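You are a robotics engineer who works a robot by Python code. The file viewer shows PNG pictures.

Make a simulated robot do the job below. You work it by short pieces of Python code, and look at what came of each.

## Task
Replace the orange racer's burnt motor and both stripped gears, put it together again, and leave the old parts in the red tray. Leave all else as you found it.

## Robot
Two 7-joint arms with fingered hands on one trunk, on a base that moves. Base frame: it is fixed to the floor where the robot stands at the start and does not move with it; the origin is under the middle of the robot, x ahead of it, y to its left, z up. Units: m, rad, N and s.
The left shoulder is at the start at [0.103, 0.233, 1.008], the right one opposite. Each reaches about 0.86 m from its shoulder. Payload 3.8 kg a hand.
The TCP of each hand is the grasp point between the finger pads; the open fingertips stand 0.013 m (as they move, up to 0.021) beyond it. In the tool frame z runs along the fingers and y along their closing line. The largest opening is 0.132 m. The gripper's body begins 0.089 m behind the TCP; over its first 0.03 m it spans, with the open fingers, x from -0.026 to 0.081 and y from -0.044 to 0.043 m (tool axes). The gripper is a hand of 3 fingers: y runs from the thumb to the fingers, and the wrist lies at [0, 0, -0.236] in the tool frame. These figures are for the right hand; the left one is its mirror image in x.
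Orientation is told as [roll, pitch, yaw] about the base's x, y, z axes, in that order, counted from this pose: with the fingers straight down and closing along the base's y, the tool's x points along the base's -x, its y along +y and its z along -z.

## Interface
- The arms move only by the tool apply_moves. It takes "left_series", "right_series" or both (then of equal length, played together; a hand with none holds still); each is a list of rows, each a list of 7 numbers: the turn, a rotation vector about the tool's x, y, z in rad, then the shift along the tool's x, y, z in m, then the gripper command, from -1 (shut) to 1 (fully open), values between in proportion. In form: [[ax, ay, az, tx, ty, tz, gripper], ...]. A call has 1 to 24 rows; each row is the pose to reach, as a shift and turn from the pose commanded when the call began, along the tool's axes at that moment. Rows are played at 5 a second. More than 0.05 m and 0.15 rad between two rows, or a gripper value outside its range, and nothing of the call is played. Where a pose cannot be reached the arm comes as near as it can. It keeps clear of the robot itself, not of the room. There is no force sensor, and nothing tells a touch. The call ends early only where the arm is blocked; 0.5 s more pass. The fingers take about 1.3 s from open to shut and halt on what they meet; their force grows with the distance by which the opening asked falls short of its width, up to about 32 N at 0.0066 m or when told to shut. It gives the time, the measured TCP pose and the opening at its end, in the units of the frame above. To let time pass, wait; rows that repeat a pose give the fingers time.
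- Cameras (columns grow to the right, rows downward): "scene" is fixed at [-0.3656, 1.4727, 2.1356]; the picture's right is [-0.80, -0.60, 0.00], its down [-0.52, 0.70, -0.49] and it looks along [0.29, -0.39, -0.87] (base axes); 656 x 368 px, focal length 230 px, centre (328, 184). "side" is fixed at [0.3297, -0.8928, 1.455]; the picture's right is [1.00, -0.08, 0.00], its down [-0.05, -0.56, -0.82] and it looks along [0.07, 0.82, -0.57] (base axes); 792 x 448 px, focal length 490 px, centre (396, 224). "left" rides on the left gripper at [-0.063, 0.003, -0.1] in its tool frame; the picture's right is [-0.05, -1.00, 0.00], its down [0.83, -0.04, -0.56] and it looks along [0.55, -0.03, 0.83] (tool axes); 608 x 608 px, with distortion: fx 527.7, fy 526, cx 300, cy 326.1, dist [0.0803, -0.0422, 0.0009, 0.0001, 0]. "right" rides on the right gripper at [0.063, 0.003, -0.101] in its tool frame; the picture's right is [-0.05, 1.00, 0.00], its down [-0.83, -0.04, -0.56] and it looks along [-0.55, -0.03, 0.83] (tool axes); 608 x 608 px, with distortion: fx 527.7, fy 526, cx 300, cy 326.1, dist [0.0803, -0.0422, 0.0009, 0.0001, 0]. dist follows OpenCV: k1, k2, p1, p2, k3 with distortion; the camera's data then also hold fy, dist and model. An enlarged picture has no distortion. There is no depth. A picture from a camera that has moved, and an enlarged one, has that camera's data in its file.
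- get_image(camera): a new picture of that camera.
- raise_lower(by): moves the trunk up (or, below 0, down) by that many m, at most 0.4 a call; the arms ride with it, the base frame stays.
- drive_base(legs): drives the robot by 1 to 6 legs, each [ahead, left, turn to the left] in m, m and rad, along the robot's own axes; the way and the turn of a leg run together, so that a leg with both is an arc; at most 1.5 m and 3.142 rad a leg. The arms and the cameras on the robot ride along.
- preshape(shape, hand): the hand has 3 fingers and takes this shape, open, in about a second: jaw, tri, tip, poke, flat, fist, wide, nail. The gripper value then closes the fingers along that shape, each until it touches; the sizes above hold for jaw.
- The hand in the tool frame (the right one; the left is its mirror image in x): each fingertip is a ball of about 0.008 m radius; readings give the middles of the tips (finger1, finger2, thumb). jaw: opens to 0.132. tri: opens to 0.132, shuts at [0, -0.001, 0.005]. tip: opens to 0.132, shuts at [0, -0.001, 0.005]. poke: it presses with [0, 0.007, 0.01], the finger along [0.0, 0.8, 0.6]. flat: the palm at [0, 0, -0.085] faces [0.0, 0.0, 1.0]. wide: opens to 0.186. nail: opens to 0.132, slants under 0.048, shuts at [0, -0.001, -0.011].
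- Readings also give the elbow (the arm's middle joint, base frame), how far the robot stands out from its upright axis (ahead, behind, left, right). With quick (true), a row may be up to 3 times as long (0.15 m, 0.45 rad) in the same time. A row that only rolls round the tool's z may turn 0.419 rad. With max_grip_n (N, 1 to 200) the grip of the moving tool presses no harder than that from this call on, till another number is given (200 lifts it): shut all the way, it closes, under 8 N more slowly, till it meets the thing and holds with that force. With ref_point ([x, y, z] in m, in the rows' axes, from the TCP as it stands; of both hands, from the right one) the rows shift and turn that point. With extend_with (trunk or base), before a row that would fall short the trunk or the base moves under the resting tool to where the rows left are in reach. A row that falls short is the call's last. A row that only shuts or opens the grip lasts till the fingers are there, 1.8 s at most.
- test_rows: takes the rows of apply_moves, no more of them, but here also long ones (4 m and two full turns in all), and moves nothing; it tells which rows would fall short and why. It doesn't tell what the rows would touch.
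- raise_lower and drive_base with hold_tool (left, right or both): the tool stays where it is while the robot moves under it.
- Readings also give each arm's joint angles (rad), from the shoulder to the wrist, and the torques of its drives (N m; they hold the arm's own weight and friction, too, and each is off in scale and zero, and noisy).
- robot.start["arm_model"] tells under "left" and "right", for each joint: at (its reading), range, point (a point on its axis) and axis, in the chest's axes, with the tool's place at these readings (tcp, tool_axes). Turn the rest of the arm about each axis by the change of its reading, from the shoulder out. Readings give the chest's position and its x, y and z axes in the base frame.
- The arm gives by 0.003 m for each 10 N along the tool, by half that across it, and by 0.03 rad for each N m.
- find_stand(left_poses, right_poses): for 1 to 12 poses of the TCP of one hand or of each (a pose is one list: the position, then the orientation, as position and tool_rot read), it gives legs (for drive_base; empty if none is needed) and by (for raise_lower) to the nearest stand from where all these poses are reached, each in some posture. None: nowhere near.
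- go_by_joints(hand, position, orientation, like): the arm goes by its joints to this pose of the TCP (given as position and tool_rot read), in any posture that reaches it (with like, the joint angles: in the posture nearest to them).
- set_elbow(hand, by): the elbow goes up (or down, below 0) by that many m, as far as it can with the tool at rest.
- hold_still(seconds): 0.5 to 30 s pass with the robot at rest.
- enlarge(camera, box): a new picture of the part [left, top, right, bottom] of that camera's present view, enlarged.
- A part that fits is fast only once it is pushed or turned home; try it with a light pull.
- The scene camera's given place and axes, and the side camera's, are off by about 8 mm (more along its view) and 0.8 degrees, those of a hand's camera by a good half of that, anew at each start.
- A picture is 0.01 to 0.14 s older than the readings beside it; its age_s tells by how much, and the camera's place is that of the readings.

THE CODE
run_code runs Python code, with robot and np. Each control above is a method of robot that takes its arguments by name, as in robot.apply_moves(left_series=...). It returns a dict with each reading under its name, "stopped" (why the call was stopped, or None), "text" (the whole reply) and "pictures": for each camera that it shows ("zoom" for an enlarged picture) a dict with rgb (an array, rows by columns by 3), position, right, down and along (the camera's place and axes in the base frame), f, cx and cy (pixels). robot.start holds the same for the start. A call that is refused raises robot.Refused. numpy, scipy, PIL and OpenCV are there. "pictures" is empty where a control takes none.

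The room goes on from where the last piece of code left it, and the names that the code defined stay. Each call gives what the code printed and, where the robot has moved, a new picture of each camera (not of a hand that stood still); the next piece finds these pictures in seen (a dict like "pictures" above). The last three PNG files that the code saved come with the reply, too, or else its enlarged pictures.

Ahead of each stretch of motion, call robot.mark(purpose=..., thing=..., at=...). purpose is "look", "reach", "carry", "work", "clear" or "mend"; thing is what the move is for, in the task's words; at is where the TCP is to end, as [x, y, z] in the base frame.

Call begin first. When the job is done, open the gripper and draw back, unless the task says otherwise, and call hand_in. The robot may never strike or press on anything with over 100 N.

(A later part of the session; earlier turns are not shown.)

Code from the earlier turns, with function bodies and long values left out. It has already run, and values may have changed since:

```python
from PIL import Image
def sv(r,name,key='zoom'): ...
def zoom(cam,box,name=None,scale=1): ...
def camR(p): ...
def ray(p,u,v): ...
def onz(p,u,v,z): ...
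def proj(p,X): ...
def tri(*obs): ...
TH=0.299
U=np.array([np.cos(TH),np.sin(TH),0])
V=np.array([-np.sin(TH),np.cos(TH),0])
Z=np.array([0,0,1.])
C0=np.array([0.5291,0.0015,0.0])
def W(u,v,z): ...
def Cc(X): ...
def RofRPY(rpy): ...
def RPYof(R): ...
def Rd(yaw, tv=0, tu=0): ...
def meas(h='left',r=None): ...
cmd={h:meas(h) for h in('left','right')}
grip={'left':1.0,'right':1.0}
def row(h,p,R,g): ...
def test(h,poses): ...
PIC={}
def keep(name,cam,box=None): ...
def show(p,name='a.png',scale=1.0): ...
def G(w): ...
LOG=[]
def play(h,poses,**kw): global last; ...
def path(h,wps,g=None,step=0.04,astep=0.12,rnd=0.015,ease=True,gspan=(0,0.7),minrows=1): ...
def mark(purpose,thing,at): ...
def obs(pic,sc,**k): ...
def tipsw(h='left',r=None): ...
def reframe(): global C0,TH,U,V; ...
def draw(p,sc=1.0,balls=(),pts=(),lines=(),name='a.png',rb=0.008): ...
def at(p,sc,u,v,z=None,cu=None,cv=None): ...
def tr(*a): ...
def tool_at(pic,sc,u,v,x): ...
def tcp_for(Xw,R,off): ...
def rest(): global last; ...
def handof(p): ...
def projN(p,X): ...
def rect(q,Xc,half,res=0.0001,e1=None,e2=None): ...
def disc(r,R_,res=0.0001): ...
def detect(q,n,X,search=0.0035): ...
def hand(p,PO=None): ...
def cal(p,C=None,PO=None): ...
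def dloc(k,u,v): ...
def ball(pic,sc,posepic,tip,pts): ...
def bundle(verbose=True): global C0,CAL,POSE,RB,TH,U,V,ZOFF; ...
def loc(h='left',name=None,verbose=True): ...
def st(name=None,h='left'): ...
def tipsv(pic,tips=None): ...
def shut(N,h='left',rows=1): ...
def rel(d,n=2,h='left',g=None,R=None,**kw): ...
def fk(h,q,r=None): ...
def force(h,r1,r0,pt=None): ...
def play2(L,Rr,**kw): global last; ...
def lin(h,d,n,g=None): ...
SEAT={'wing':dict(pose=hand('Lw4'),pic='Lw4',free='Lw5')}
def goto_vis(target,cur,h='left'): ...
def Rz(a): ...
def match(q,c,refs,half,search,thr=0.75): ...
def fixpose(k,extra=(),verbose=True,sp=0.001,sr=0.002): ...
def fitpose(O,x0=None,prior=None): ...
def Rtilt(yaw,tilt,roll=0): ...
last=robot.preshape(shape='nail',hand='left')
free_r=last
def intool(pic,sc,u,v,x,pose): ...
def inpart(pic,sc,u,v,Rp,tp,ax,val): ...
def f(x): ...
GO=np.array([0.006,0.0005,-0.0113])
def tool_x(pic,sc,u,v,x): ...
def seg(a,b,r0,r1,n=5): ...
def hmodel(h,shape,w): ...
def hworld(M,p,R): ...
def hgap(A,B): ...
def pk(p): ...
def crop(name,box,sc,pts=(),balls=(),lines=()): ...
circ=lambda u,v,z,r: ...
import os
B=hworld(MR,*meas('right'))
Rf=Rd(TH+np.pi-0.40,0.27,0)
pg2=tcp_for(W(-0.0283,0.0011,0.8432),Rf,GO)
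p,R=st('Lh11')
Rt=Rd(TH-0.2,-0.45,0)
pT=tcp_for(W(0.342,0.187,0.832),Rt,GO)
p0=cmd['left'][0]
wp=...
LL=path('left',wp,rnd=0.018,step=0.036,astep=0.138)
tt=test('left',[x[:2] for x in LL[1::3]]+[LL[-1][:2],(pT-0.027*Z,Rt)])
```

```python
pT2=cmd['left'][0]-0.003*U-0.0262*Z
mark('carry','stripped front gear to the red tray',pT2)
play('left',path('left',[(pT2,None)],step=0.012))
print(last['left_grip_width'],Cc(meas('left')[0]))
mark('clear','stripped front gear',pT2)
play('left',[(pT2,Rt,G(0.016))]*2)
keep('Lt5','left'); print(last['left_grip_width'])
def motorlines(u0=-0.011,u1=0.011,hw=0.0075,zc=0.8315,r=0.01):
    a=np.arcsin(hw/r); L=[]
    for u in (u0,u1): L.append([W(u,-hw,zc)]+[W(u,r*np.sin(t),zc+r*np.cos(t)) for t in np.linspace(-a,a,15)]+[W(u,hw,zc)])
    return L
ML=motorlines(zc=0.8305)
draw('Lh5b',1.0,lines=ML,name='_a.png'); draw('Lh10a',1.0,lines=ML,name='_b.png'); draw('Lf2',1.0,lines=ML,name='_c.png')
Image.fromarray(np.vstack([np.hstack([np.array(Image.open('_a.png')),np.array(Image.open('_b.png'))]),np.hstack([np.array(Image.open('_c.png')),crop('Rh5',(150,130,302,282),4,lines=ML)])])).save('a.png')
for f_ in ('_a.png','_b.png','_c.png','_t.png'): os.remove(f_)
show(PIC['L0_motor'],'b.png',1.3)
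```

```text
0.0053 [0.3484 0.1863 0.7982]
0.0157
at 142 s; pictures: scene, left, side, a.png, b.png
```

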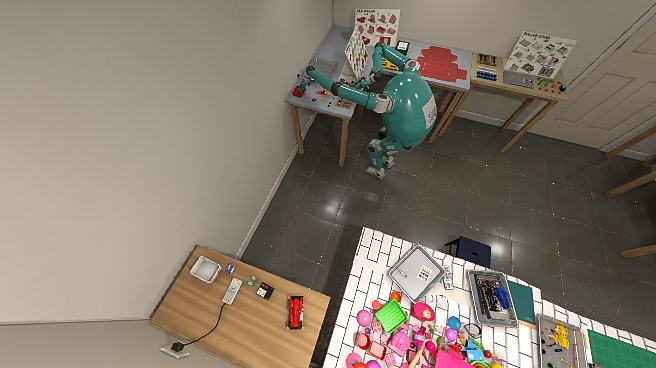

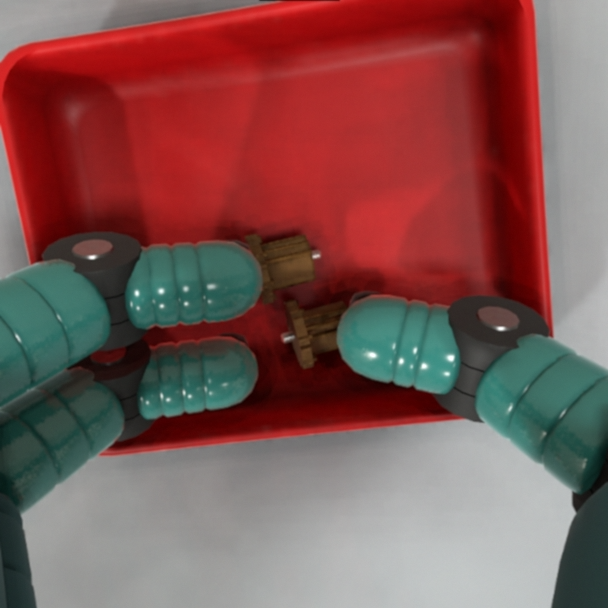

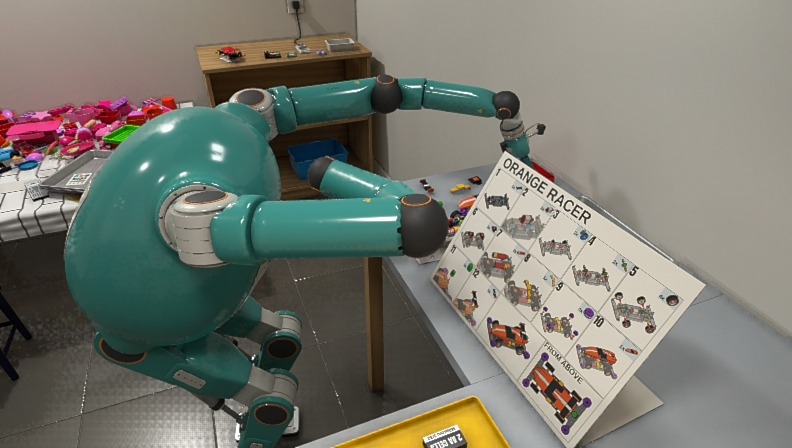

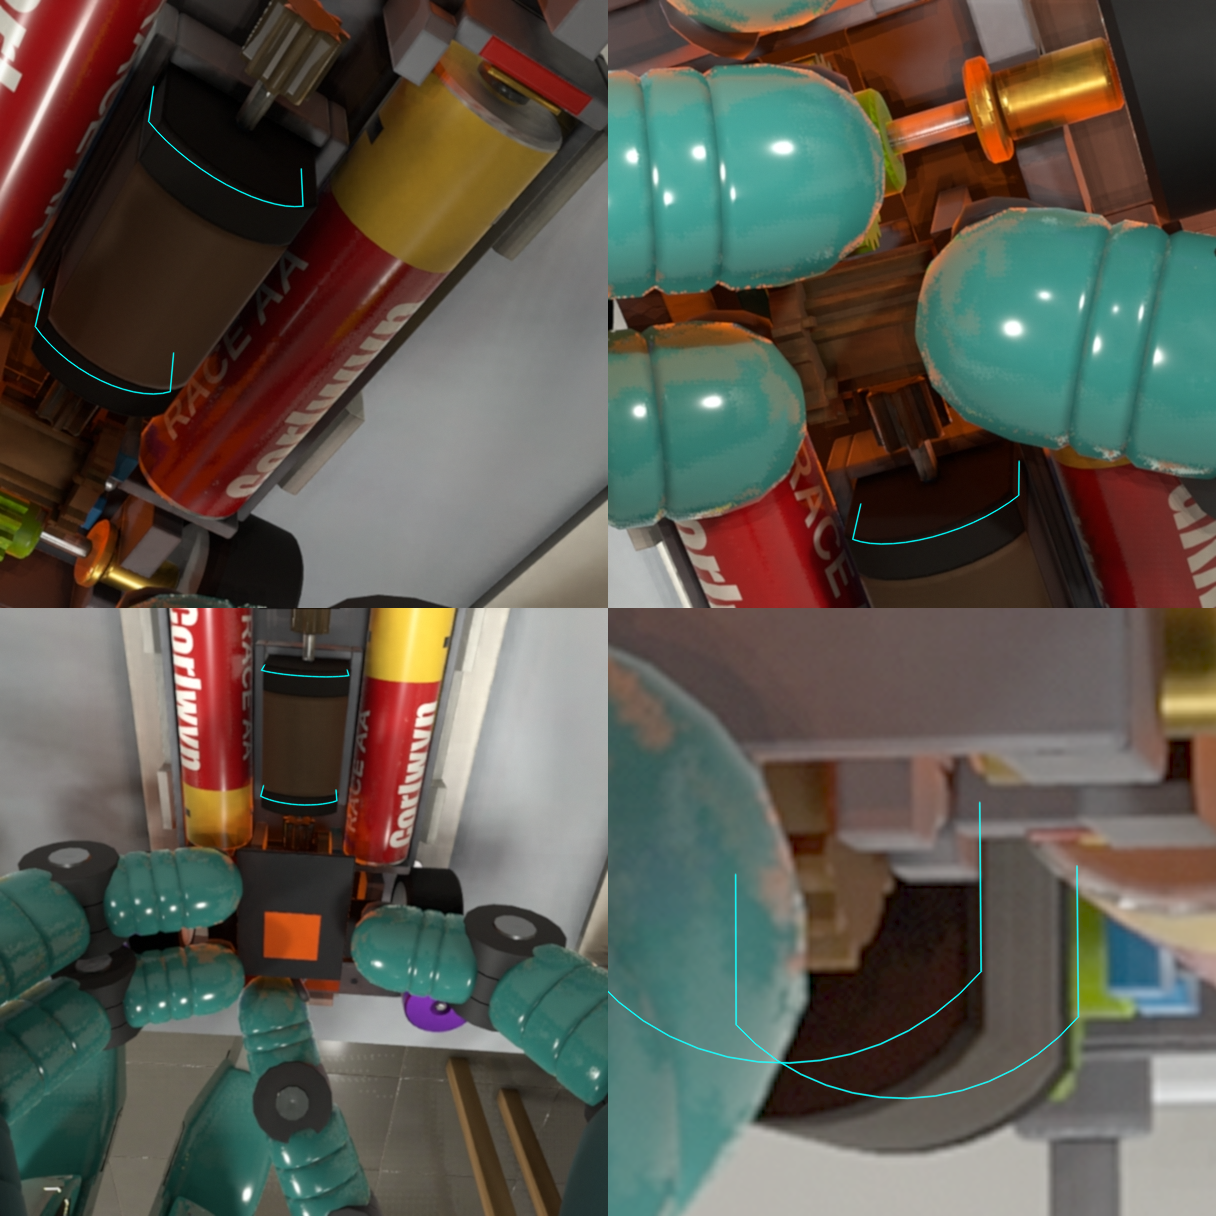

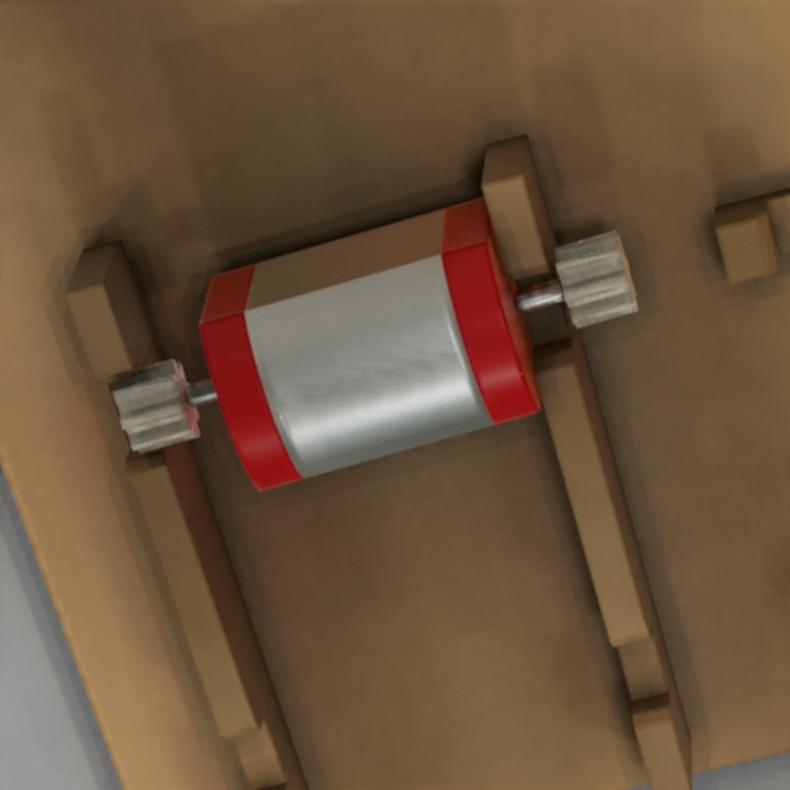

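```python
Re=Rd(TH+np.pi/2-0.326,0,0.11); EO=np.array([0.006,0.0,-0.0113])
pm=tcp_for(W(0.0,0.0,0.8447),Re,EO)
sign=np.array([np.r_[W(-0.085+0.135*t,-0.09,0.785+0.259*t),0.0] for t in np.linspace(0,1,60)])
p0=cmd['left'][0]
wp=[(p0+0.05*Z-0.008*U,Rt),(W(0.17,0.10,0.885),Rd(TH+0.55,-0.18,0.03)),(pm+0.035*Z+0.02*U+0.01*V,Rd(TH+1.15,0,0.09)),(pm+0.013*Z,Re)]
LL=path('left',wp,g=G(0.026),gspan=(0.25,0.7),rnd=0.016,step=0.042,astep=0.135)
HM=hmodel('left','nail',0.026)
print(len(LL),min(hgap(hworld(HM,*x[:2]),B) for x in LL+[(pm,Re)]),min(hgap(hworld(HM,*x[:2]),sign) for x in LL+[(pm,Re)]))
tt=test('left',[x[:2] for x in LL[1::2]]+[LL[-1][:2],(pm,Re)]); print(tt[:150])
if tt.startswith('every'):
    mark('reach','burnt motor',pm)
    play('left',LL)
    p,R=st('Lm1'); print('mid',Cc(p+R@EO)); keep('Lm1a','left',[170,150,450,430]); keep('Rm1','right',[100,220,380,500])
    ML=motorlines(-0.012,0.012,zc=0.8324)
    draw('Lm1a',1.5,lines=ML,name='a.png'); fixpose('Rm1'); draw('Rm1',1.5,lines=ML,name='b.png')
    keep('Sc11','scene',[285,75,345,110]); show(PIC['Sc11'],'c.png',1.2)
```

```text
17 (0.0044, 3, 26) (0.0322, 50, 42)
every row is in reach
left fingertips at the last pose, as now bent (base frame): [[0.513, 0.017, 0.847], [0.511, -0.007, 0.844], [0.544, 0.004, 0.845
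 marks ['rP', 'fM', 'hrP1', 'hrM1'] res [0.6 0.7 1. ] corr [-0.0011 -0.0002 -0.0032  0.0002  0.0009 -0.0003]
t 145.6 vis [0.0018 0.0073 0.8478] read [0.0023 0.0074 0.847 ] cmd [0.0019 0.0069 0.8471] rpy [ 0.0338 -0.1054  1.5453] w 0.0245
 tips tool [[-0.0117, 0.0206, -0.0104], [0.0117, 0.0219, -0.0105], [0.0008, -0.022, -0.0117]] car [[-0.0141, 0.0237, 0.8601], [-0.0227, 0.002, 0.8577], [0.0223, -0.0017, 0.8586]]
 tau [16.36, 5.17, 5.98, -1.45, -0.01, 0.09, -0.11] q [2.374, 0.675, -1.543, 1.435, -1.269, 1.592, 1.215]
mid [-0.0002  0.0004  0.8584]
 marks ['hfP1', 'hfP2'] res [0.1 0.3 0.4] corr [-0.0001  0.0002  0.0001  0.0006  0.0002 -0.0001]
at 146 s; pictures: scene, left, side, a.png, b.png, c.png
```

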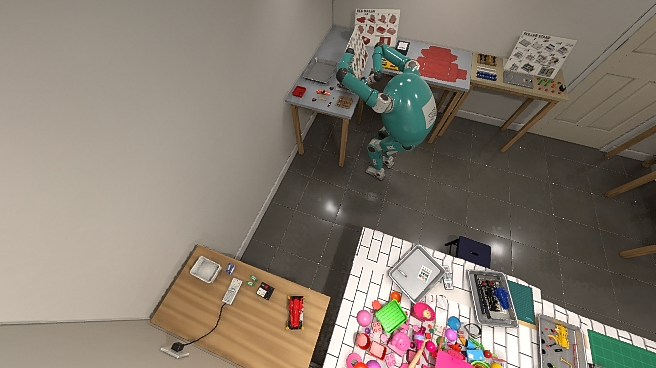

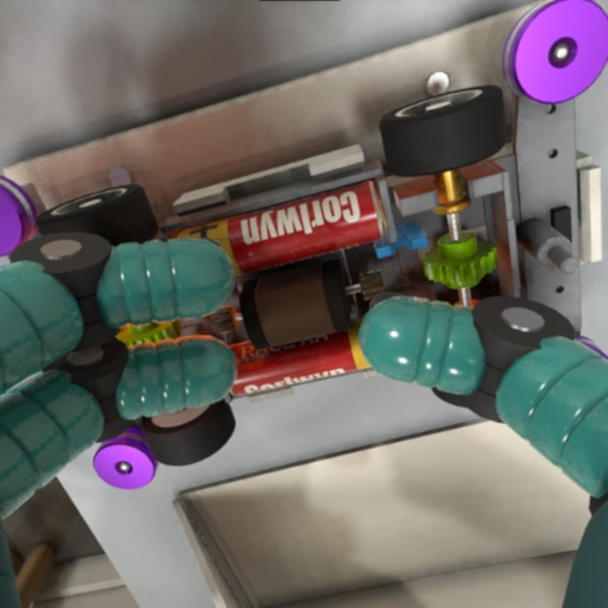

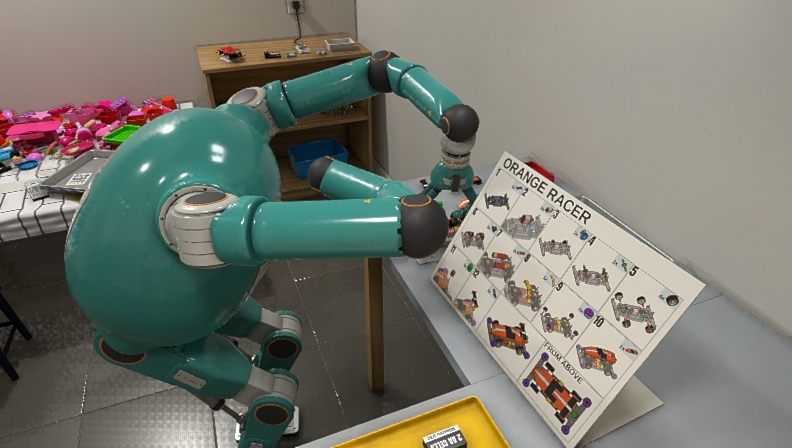

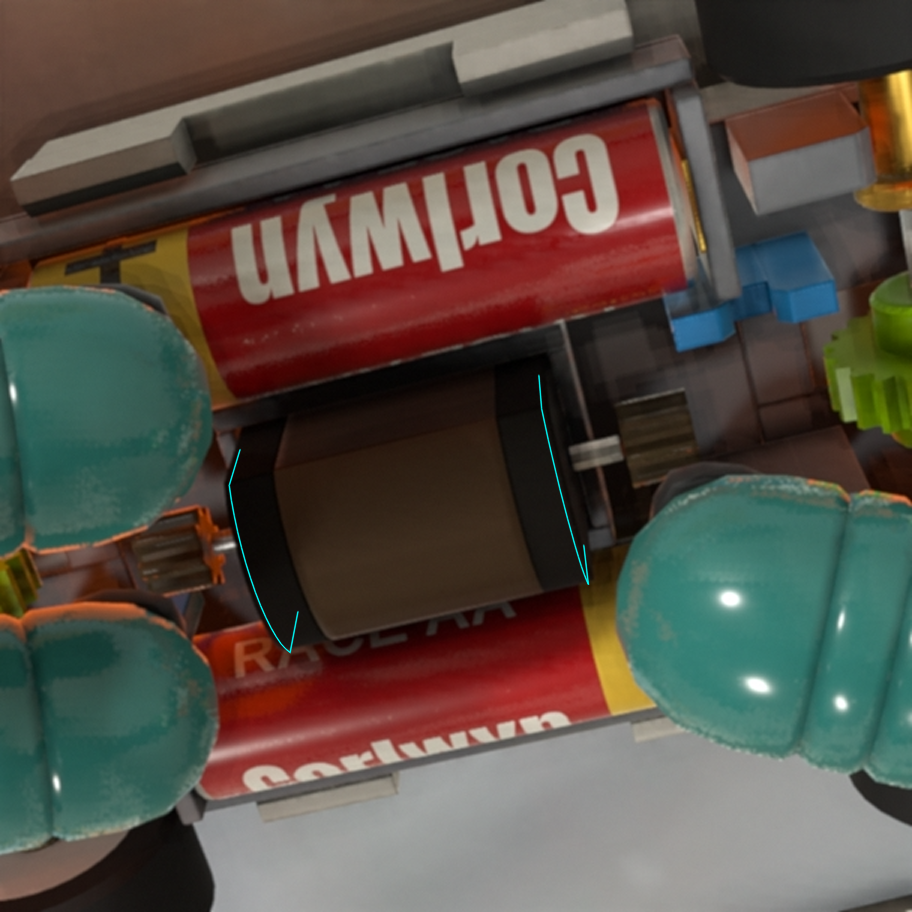

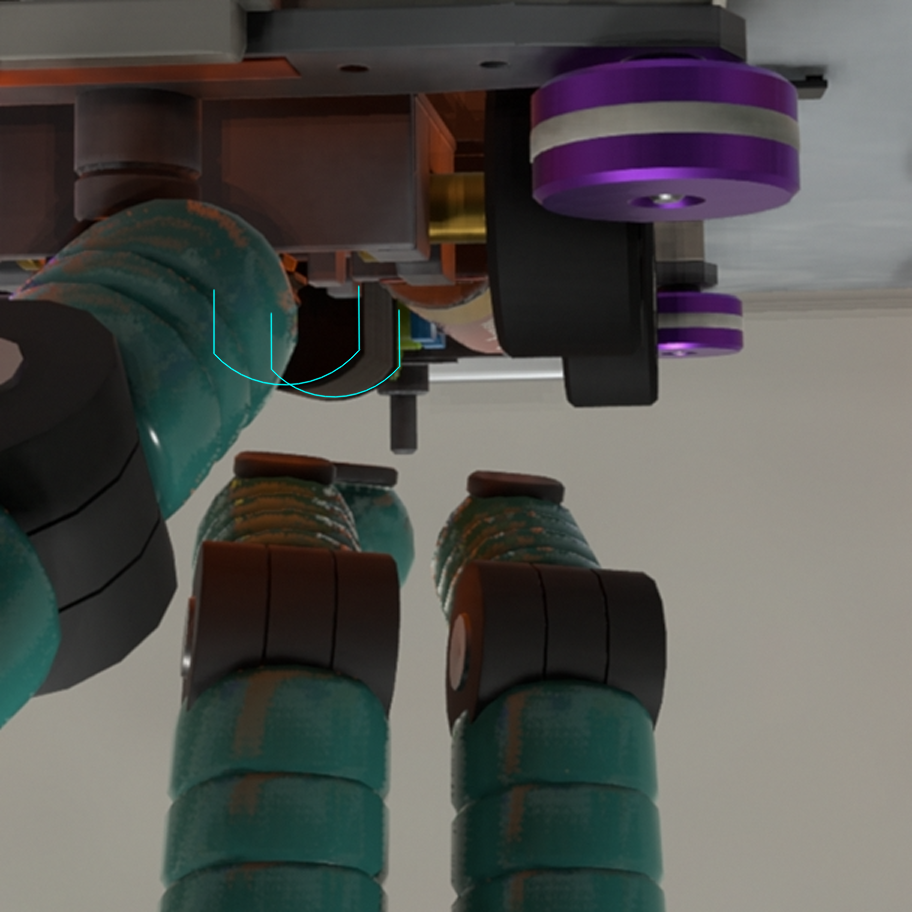

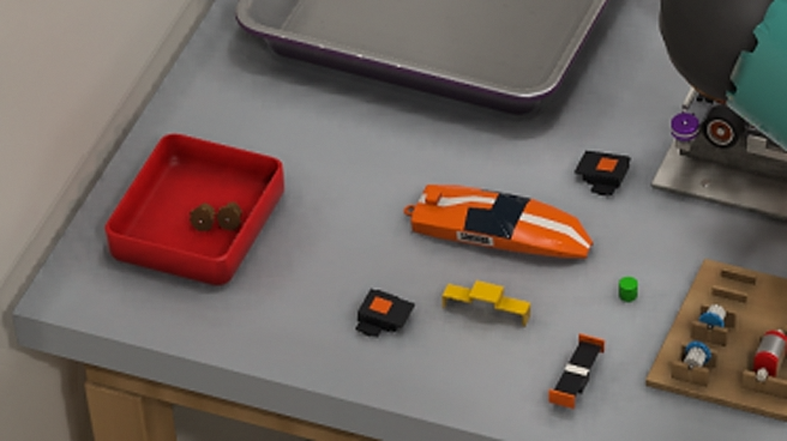

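```python
pm=tcp_for(W(0.0,-0.0003,0.8441),Re,EO)
mark('reach','burnt motor',pm)
play('left',path('left',[(pm,Re)],step=0.006,minrows=3)+[(pm,Re,G(0.019)),(pm,Re,G(0.013)),(pm,Re,G(0.013))],max_grip_n=16)
p,R=st('Lm2'); print('mid',Cc(p+R@EO)); keep('Lm2a','left',[190,200,410,420]); keep('Rm2','right',[100,220,380,500])
SEAT['motor']=(p,R,cmd['left'])
draw('Lm2a',1.5,lines=ML,name='a.png'); show(PIC['Rm2'],'b.png',1.5)
```

```text
marks ['rP', 'fM', 'hrP1', 'hrM1', 'hrM2'] res [0.6 0.7 0.8] corr [-0.0008 -0.0012 -0.0006 -0.0004  0.0019 -0.0002]
t 148.0 vis [0.0024 0.0066 0.835 ] read [0.0025 0.0062 0.8342] cmd [0.0019 0.0066 0.8335] rpy [ 0.0333 -0.1047  1.546 ] w 0.0144
 tips tool [[-0.012, 0.0078, -0.0139], [0.012, 0.0195, -0.0101], [-0.0004, -0.0165, -0.0125]] car [[-0.0012, 0.0188, 0.8503], [-0.0199, 0.0003, 0.8445], [0.0182, 0.0003, 0.8469]]
 tau [16.15, 4.25, 5.38, -0.48, 0.6, 0.36, -0.1] q [2.354, 0.67, -1.55, 1.44, -1.286, 1.571, 1.222]
mid [ 0.0005 -0.0003  0.8456]
at 148 s; pictures: scene, left, side, a.png, b.png
```

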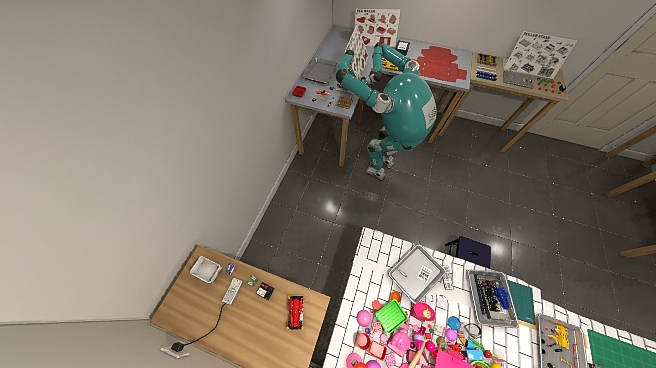

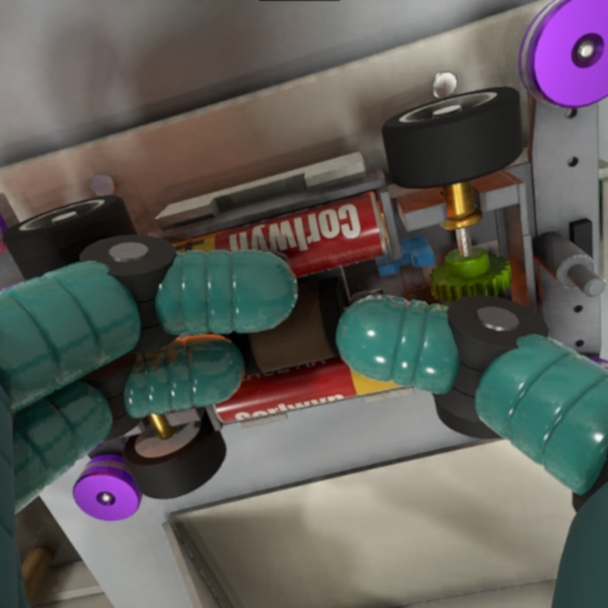

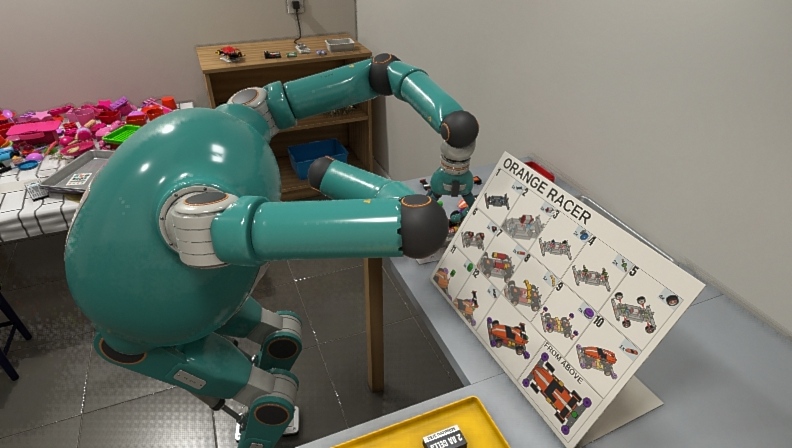

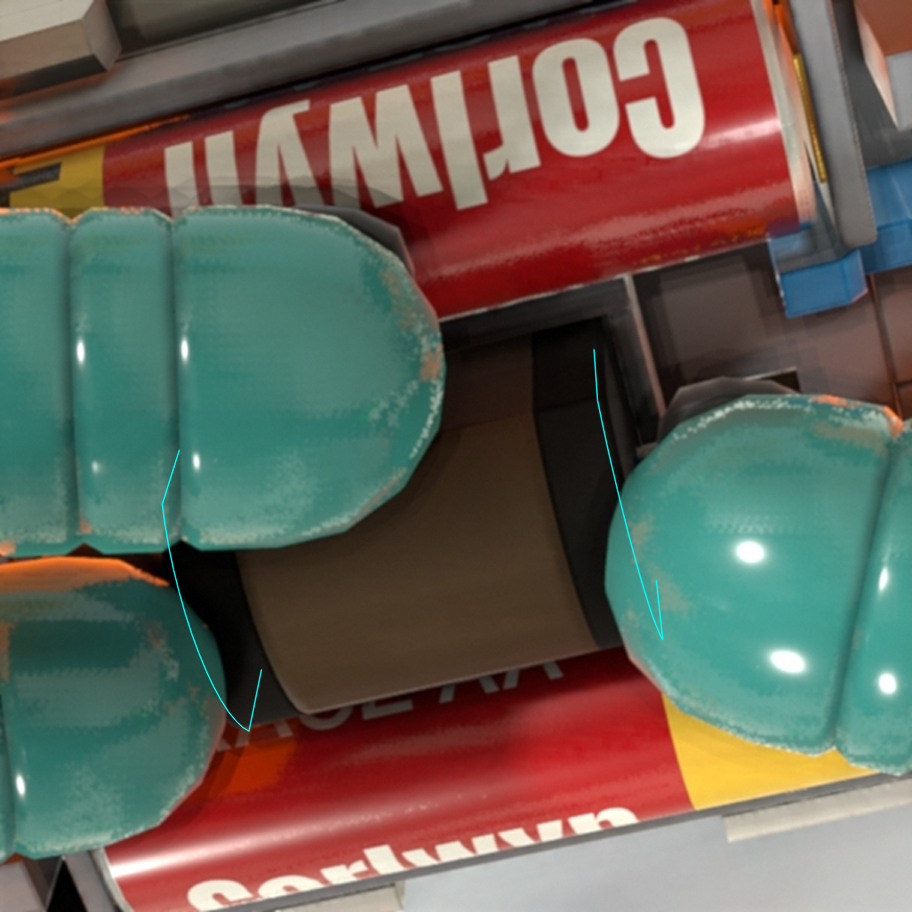

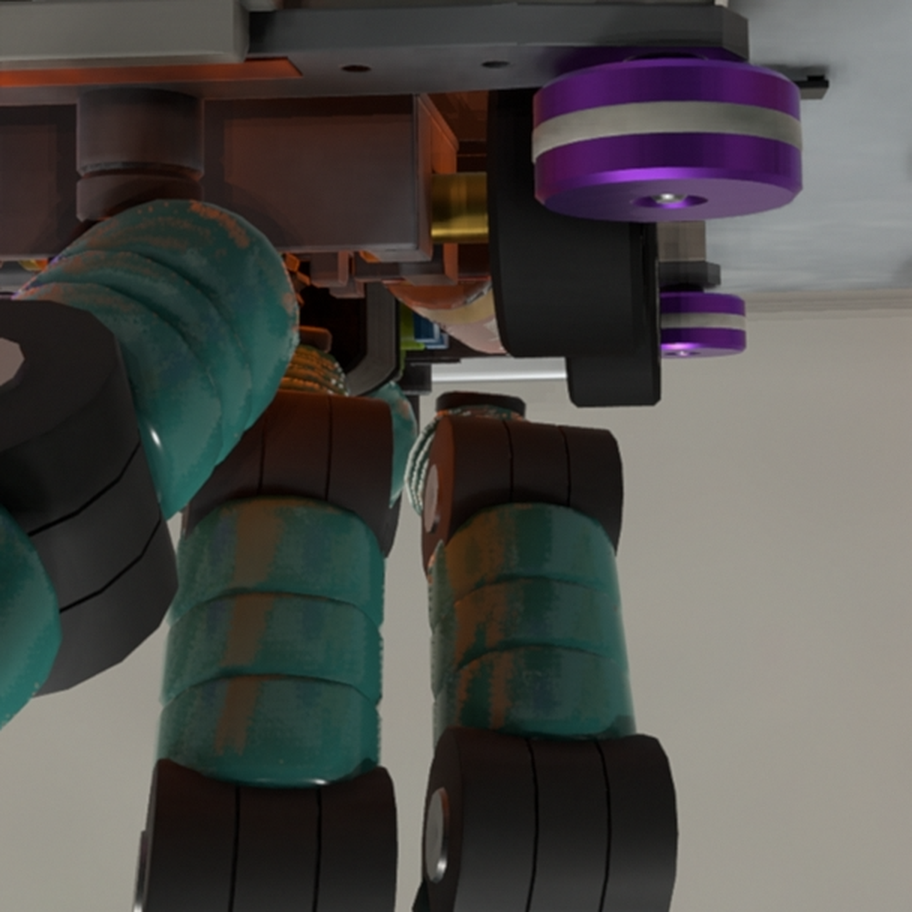

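```python
mark('work','burnt motor',pm+0.012*Z)
play('left',[(pm+d*Z,Re,grip['left']) for d in (0.0015,0.003,0.005,0.008,0.012)])
p,R=st('Lm3'); print('mid',Cc(p+R@EO)); keep('Lm3a','left',[190,200,410,420]); keep('Rm3','right',[100,220,380,500])
show(PIC['Lm3a'],'a.png',1.5); show(PIC['Rm3'],'b.png',1.5)
```

```text
marks ['rP', 'hfP2'] res [0.4 0.5 0.5] corr [-0.0005  0.0001 -0.0101 -0.002   0.0001  0.0028]
t 149.5 vis [-0.0013  0.007   0.8409] read [0.0016 0.0077 0.844 ] cmd [0.0019 0.0066 0.8455] rpy [ 0.037  -0.1069  1.5525] w 0.0142
 tips tool [[-0.012, 0.0116, -0.0116], [0.0125, 0.0192, -0.0086], [-0.0003, -0.0168, -0.0116]] car [[-0.0086, 0.0206, 0.8541], [-0.0234, 0.0002, 0.8488], [0.0148, 0.0008, 0.8519]]
 tau [18.94, 6.19, 6.23, -2.54, -0.41, 0.56, -0.08] q [2.368, 0.674, -1.541, 1.44, -1.274, 1.587, 1.22]
mid [-0.0031  0.0001  0.8515]
at 150 s; pictures: scene, left, side, a.png, b.png
```

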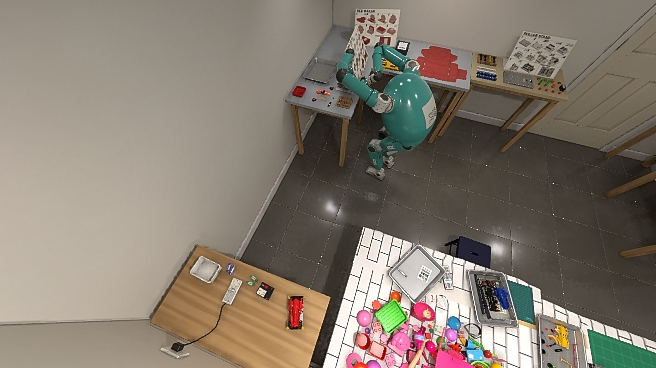

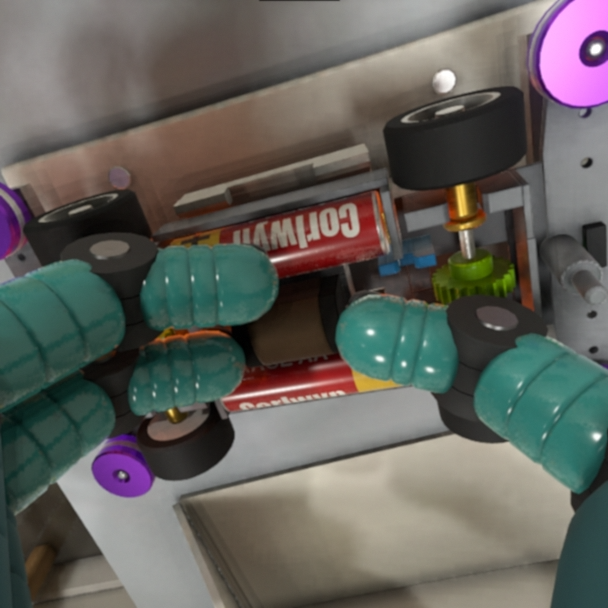

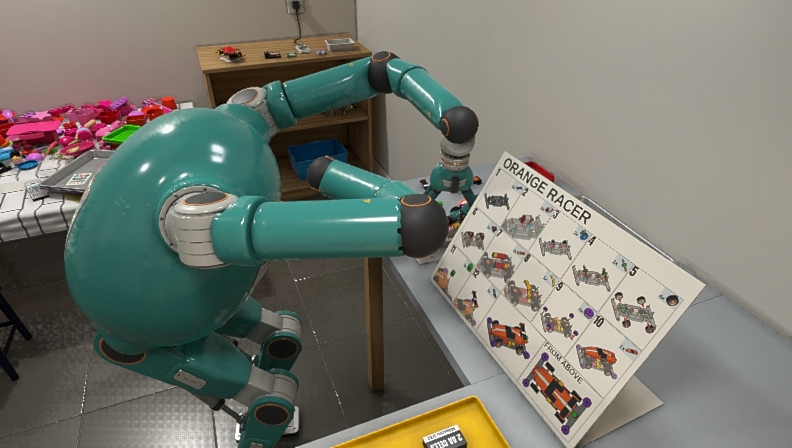

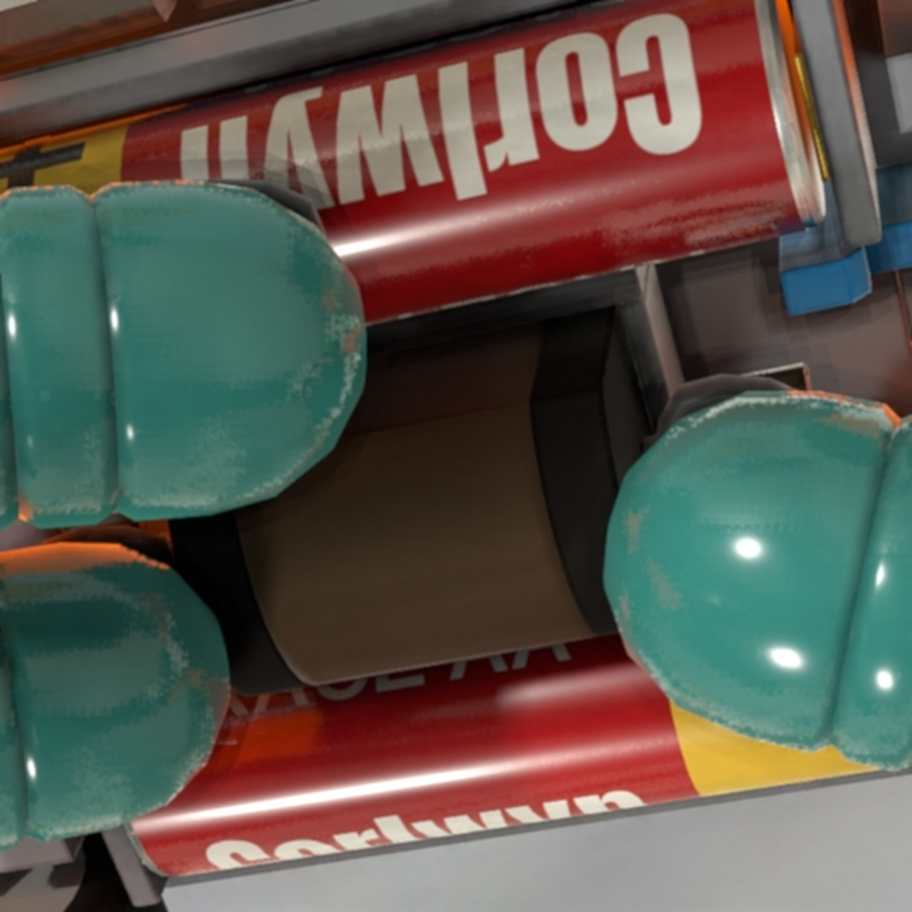

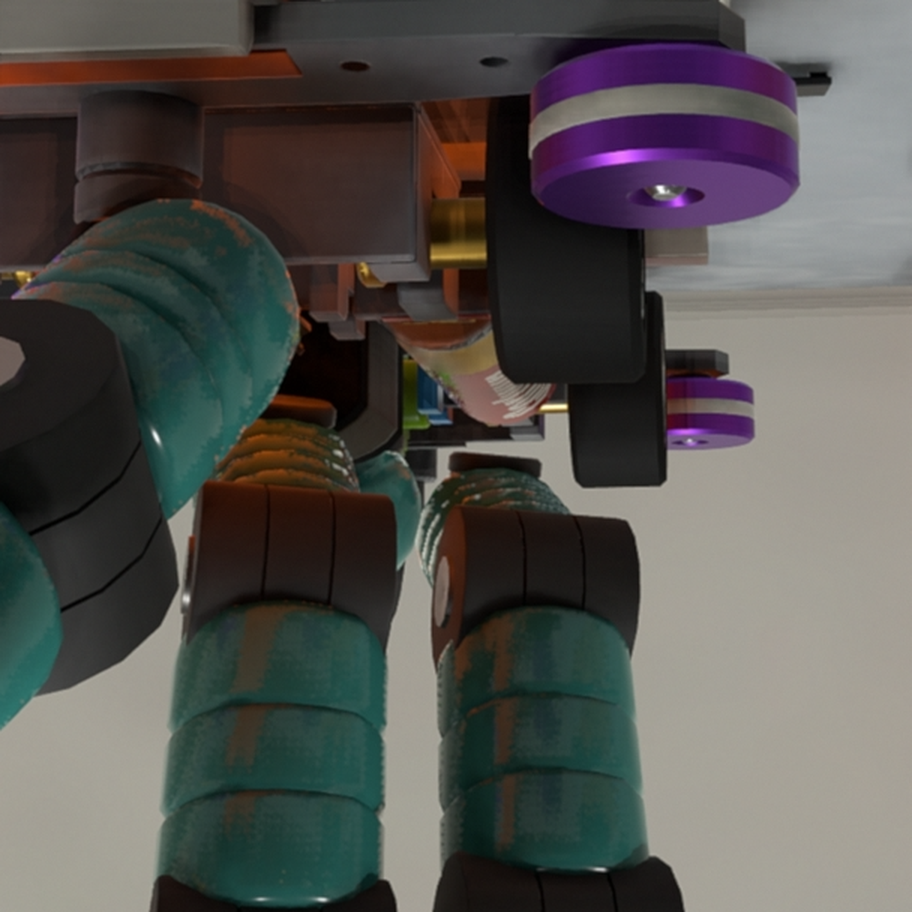

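```python
print('pull',force('left',last,[l for l in LOG if abs(l['t']-145.6)<0.2][-1]), 'right',force('right',last,free_r))
mark('mend','orange racer back into its jig',pm)
play('left',[(pm+d*Z,Re,grip['left']) for d in (0.009,0.006,0.003,0.001,0.0)])
p,R=st('Lm4'); print('mid',Cc(p+R@EO)); keep('Lm4a','left',[190,200,410,420]); keep('Rm4','right',[100,220,380,500])
Image.fromarray(np.hstack([PIC['Lm2']['rgb'],PIC['Lm4']['rgb']])).save('a.png'); Image.fromarray(np.hstack([PIC['Rm2']['rgb'],PIC['Rm4']['rgb']])).save('b.png')
```

```text
pull [1.7 1.5 4.5] right [ -3.9  -1.7 -15.3]
 marks ['rP', 'fM', 'hrP1', 'hrM1', 'hrM2'] res [0.7 0.8 1.4] corr [ 0.0002 -0.0014  0.0009  0.0002  0.0006  0.0008]
t 151.1 vis [0.002  0.007  0.8372] read [0.0026 0.0072 0.8363] cmd [0.0019 0.0066 0.8335] rpy [ 0.032  -0.1047  1.5422] w 0.0151
 tips tool [[-0.0115, 0.0114, -0.0133], [0.0121, 0.019, -0.0093], [-0.0003, -0.0168, -0.0116]] car [[-0.0051, 0.02, 0.852], [-0.0199, 0.0006, 0.8458], [0.018, 0.0006, 0.8482]]
 tau [14.28, 4.11, 4.99, -1.09, 0.02, -0.25, 0.01] q [2.354, 0.672, -1.546, 1.44, -1.286, 1.574, 1.22]
mid [0.0001 0.0001 0.8478]
at 151 s; pictures: scene, left, side, a.png, b.png
```

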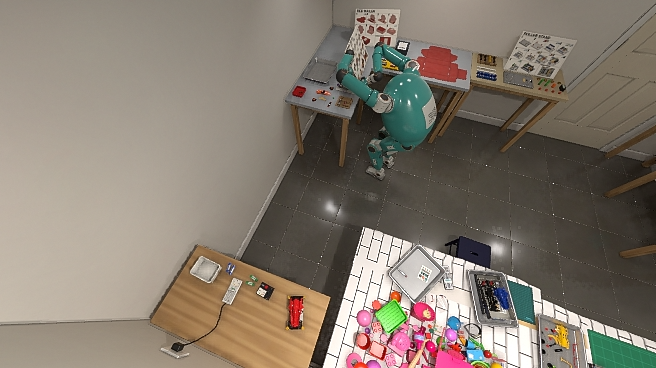

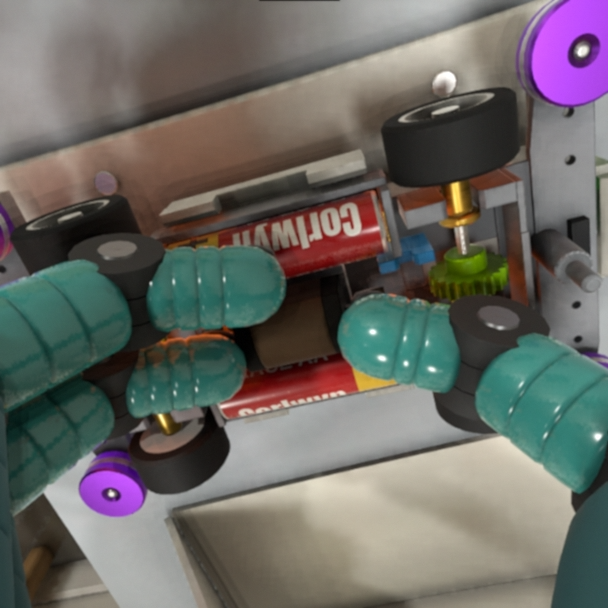

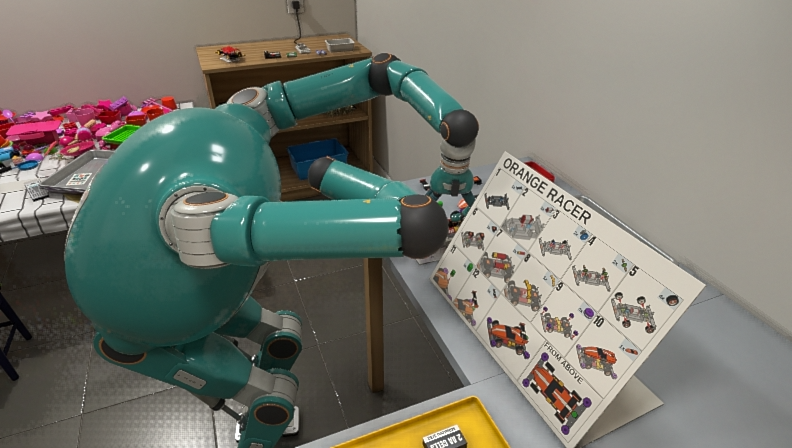

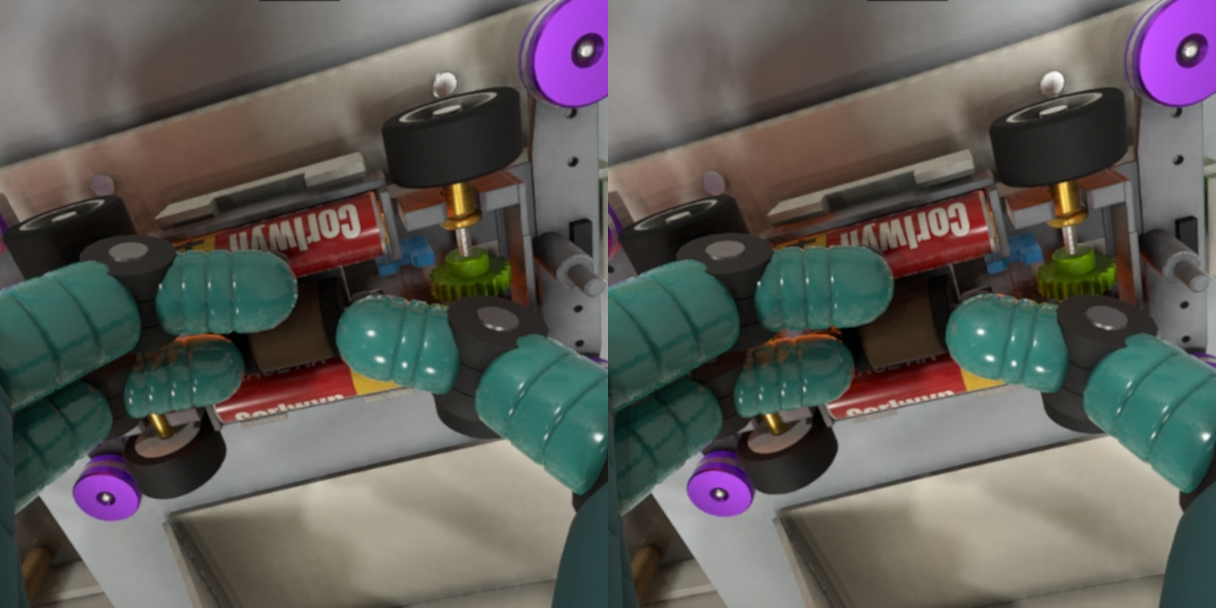

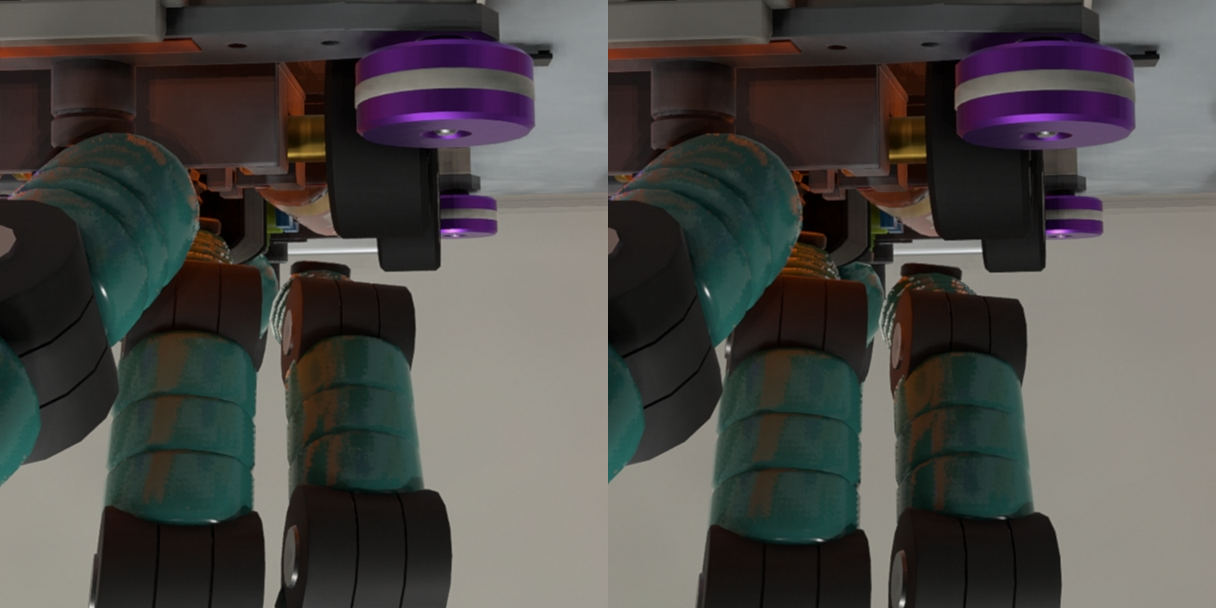

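```python
print('sign corner',at('R1',1.5,471,450,z=0.783),at('R1',1.5,20,580,z=0.783), at('Lm1',1,176,497,z=0.781), at('Lm1',1,180,492,z=0.783))
def carS(S):  # world spheres -> car frame
    X=S[:,:3]-C0; return np.c_[X@U,X@V,S[:,2]],S[:,3]
def sbox(P,c,h): d=np.abs(P-np.array(c))-np.array(h); return np.linalg.norm(np.maximum(d,0),axis=1)+np.minimum(d.max(1),0)
def scyl(P,c,ax,r,hl):
    d=P-np.array(c); a=np.abs(d[:,ax])-hl; rr=np.linalg.norm(np.delete(d,ax,1),axis=1)-r
    return np.hypot(np.maximum(a,0),np.maximum(rr,0))+np.minimum(np.maximum(a,rr),0)
def envd(S,skip=()):
    P,r=carS(S); D={}
    for su in (1,-1):
        for sv in (1,-1):
            D['wheel%d%d'%(su,sv)]=scyl(P,(su*0.042,sv*0.031,0.829),1,0.013,0.006); D['roller%d%d'%(su,sv)]=scyl(P,(su*0.066,sv*0.04,0.829),2,0.0095,0.004)
        D['bump%d'%su]=sbox(P,(su*0.068,0,0.82),(0.012,0.045,0.006)); D['wall%d'%su]=sbox(P,(su*0.04,0,0.825),(0.015,0.022,0.0095)); D['spur%d'%su]=scyl(P,(su*0.042,0,0.829),1,0.009,0.003)
        D['cell%d'%su]=scyl(P,(0,su*0.0175,0.8295),0,0.007,0.025)
    D['motor']=sbox(P,(0,0,0.8324),(0.012,0.0075,0.009)); D['socket']=scyl(P,(-0.059,0,0.828),2,0.004,0.0043); D['post']=scyl(P,(0.061,0,0.835),2,0.003,0.012)
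    D['table']=np.where(P[:,0]>-0.135,P[:,2]-0.787,np.hypot(P[:,0]+0.135,np.maximum(P[:,2]-0.787,0)))
    e=np.array([0.135,0,0.261]); Ls=np.linalg.norm(e); e/=Ls; n=np.array([-e[2],0,e[0]]); Q=P-np.array([-0.085,-0.09,0.783]); Q=np.c_[Q@e,Q[:,1],Q@n]
    D['sign']=sbox(Q,(Ls/2,-0.2,-0.002),(Ls/2,0.2,0.002))
    return {k:(v-r) for k,v in D.items() if k not in skip}
pl,Rl=hand('Lm4')
HL=hmodel('left','nail',0.020); HL[13:26,1]-=0.007*np.linspace(1,0,13)**0.3
LS=np.vstack([hworld(HL,pl+d*Z,Rl) for d in (-0.002,0.012,0.025)])
rng=np.random.default_rng(0); res=[]
def score(x):
    u,v,yr,tl,ro,w=x; z=0.8295+np.sqrt(0.0155**2-(v+0.0175)**2)
    R=Rtilt(TH+yr,tl,ro); M=hmodel('right','jaw',w); p=tcp_for(W(u,v,z),R,M[26,:3]); S=hworld(M,p,R)
    S[:26,2]-=0.002
    D=envd(S); D['cell-1'][26:28]=1; D['wall-1'][26]=1; D['motor'][26]+=0.003
    k=min(D,key=lambda k:D[k].min()); g=hgap(LS,S)
    return min(D[k].min(),g[0]),k,round(D[k].min(),4),g,p,R
lo=np.array([-0.018,-0.0205,-0.2,0.4,-0.7,0.01]); hi=np.array([0.01,-0.018,1.5,1.15,0.7,0.13])
for it in range(2500):
    x=lo+(hi-lo)*rng.random(6); res.append((score(x)[0],x))
res.sort(key=lambda a:-a[0]); best=[]
for s0,x in res[:8]:
    for it in range(150):
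        y=np.clip(x+(hi-lo)*rng.normal(size=6)*0.05,lo,hi); s1=score(y)[0]
        if s1>s0: s0,x=s1,y
    best.append((s0,x)); print(round(s0,4),x,score(x)[1:4])
```

```text
sign corner [-0.0849 -0.1003  0.783 ] [-0.0905 -0.3434  0.783 ] [-0.0872 -0.1029  0.781 ] [-0.0832 -0.0988  0.783 ]
0.0084 [-0.0024 -0.0205  0.4757  0.8006  0.35    0.1124] ('motor', np.float64(0.0084), (0.0105, 0, 26))
0.0084 [-0.0017 -0.0205  0.2632  1.0068 -0.0978  0.0907] ('motor', np.float64(0.0084), (0.0109, 0, 26))
0.0084 [ 0.0026 -0.0205  0.6366  0.9163  0.2623  0.1202] ('motor', np.float64(0.0084), (0.0103, 26, 26))
0.0084 [-0.0037 -0.0205  0.5376  0.8572  0.0407  0.1233] ('motor', np.float64(0.0084), (0.0097, 0, 26))
0.0084 [ 0.0017 -0.0205  0.5452  0.7912 -0.2616  0.098 ] ('motor', np.float64(0.0084), (0.0091, 115, 39))
0.0084 [ 0.0003 -0.0205  0.8187  0.7981  0.139   0.1297] ('motor', np.float64(0.0084), (0.0117, 26, 26))
0.0084 [-0.0002 -0.0205  1.0337  0.5537 -0.0834  0.1178] ('motor', np.float64(0.0084), (0.0119, 0, 26))
0.0084 [ 0.0002 -0.0205  0.7758  0.7817 -0.1159  0.1179] ('motor', np.float64(0.0084), (0.0118, 26, 26))
at 151 s; pictures: none, as the robot has not moved
```

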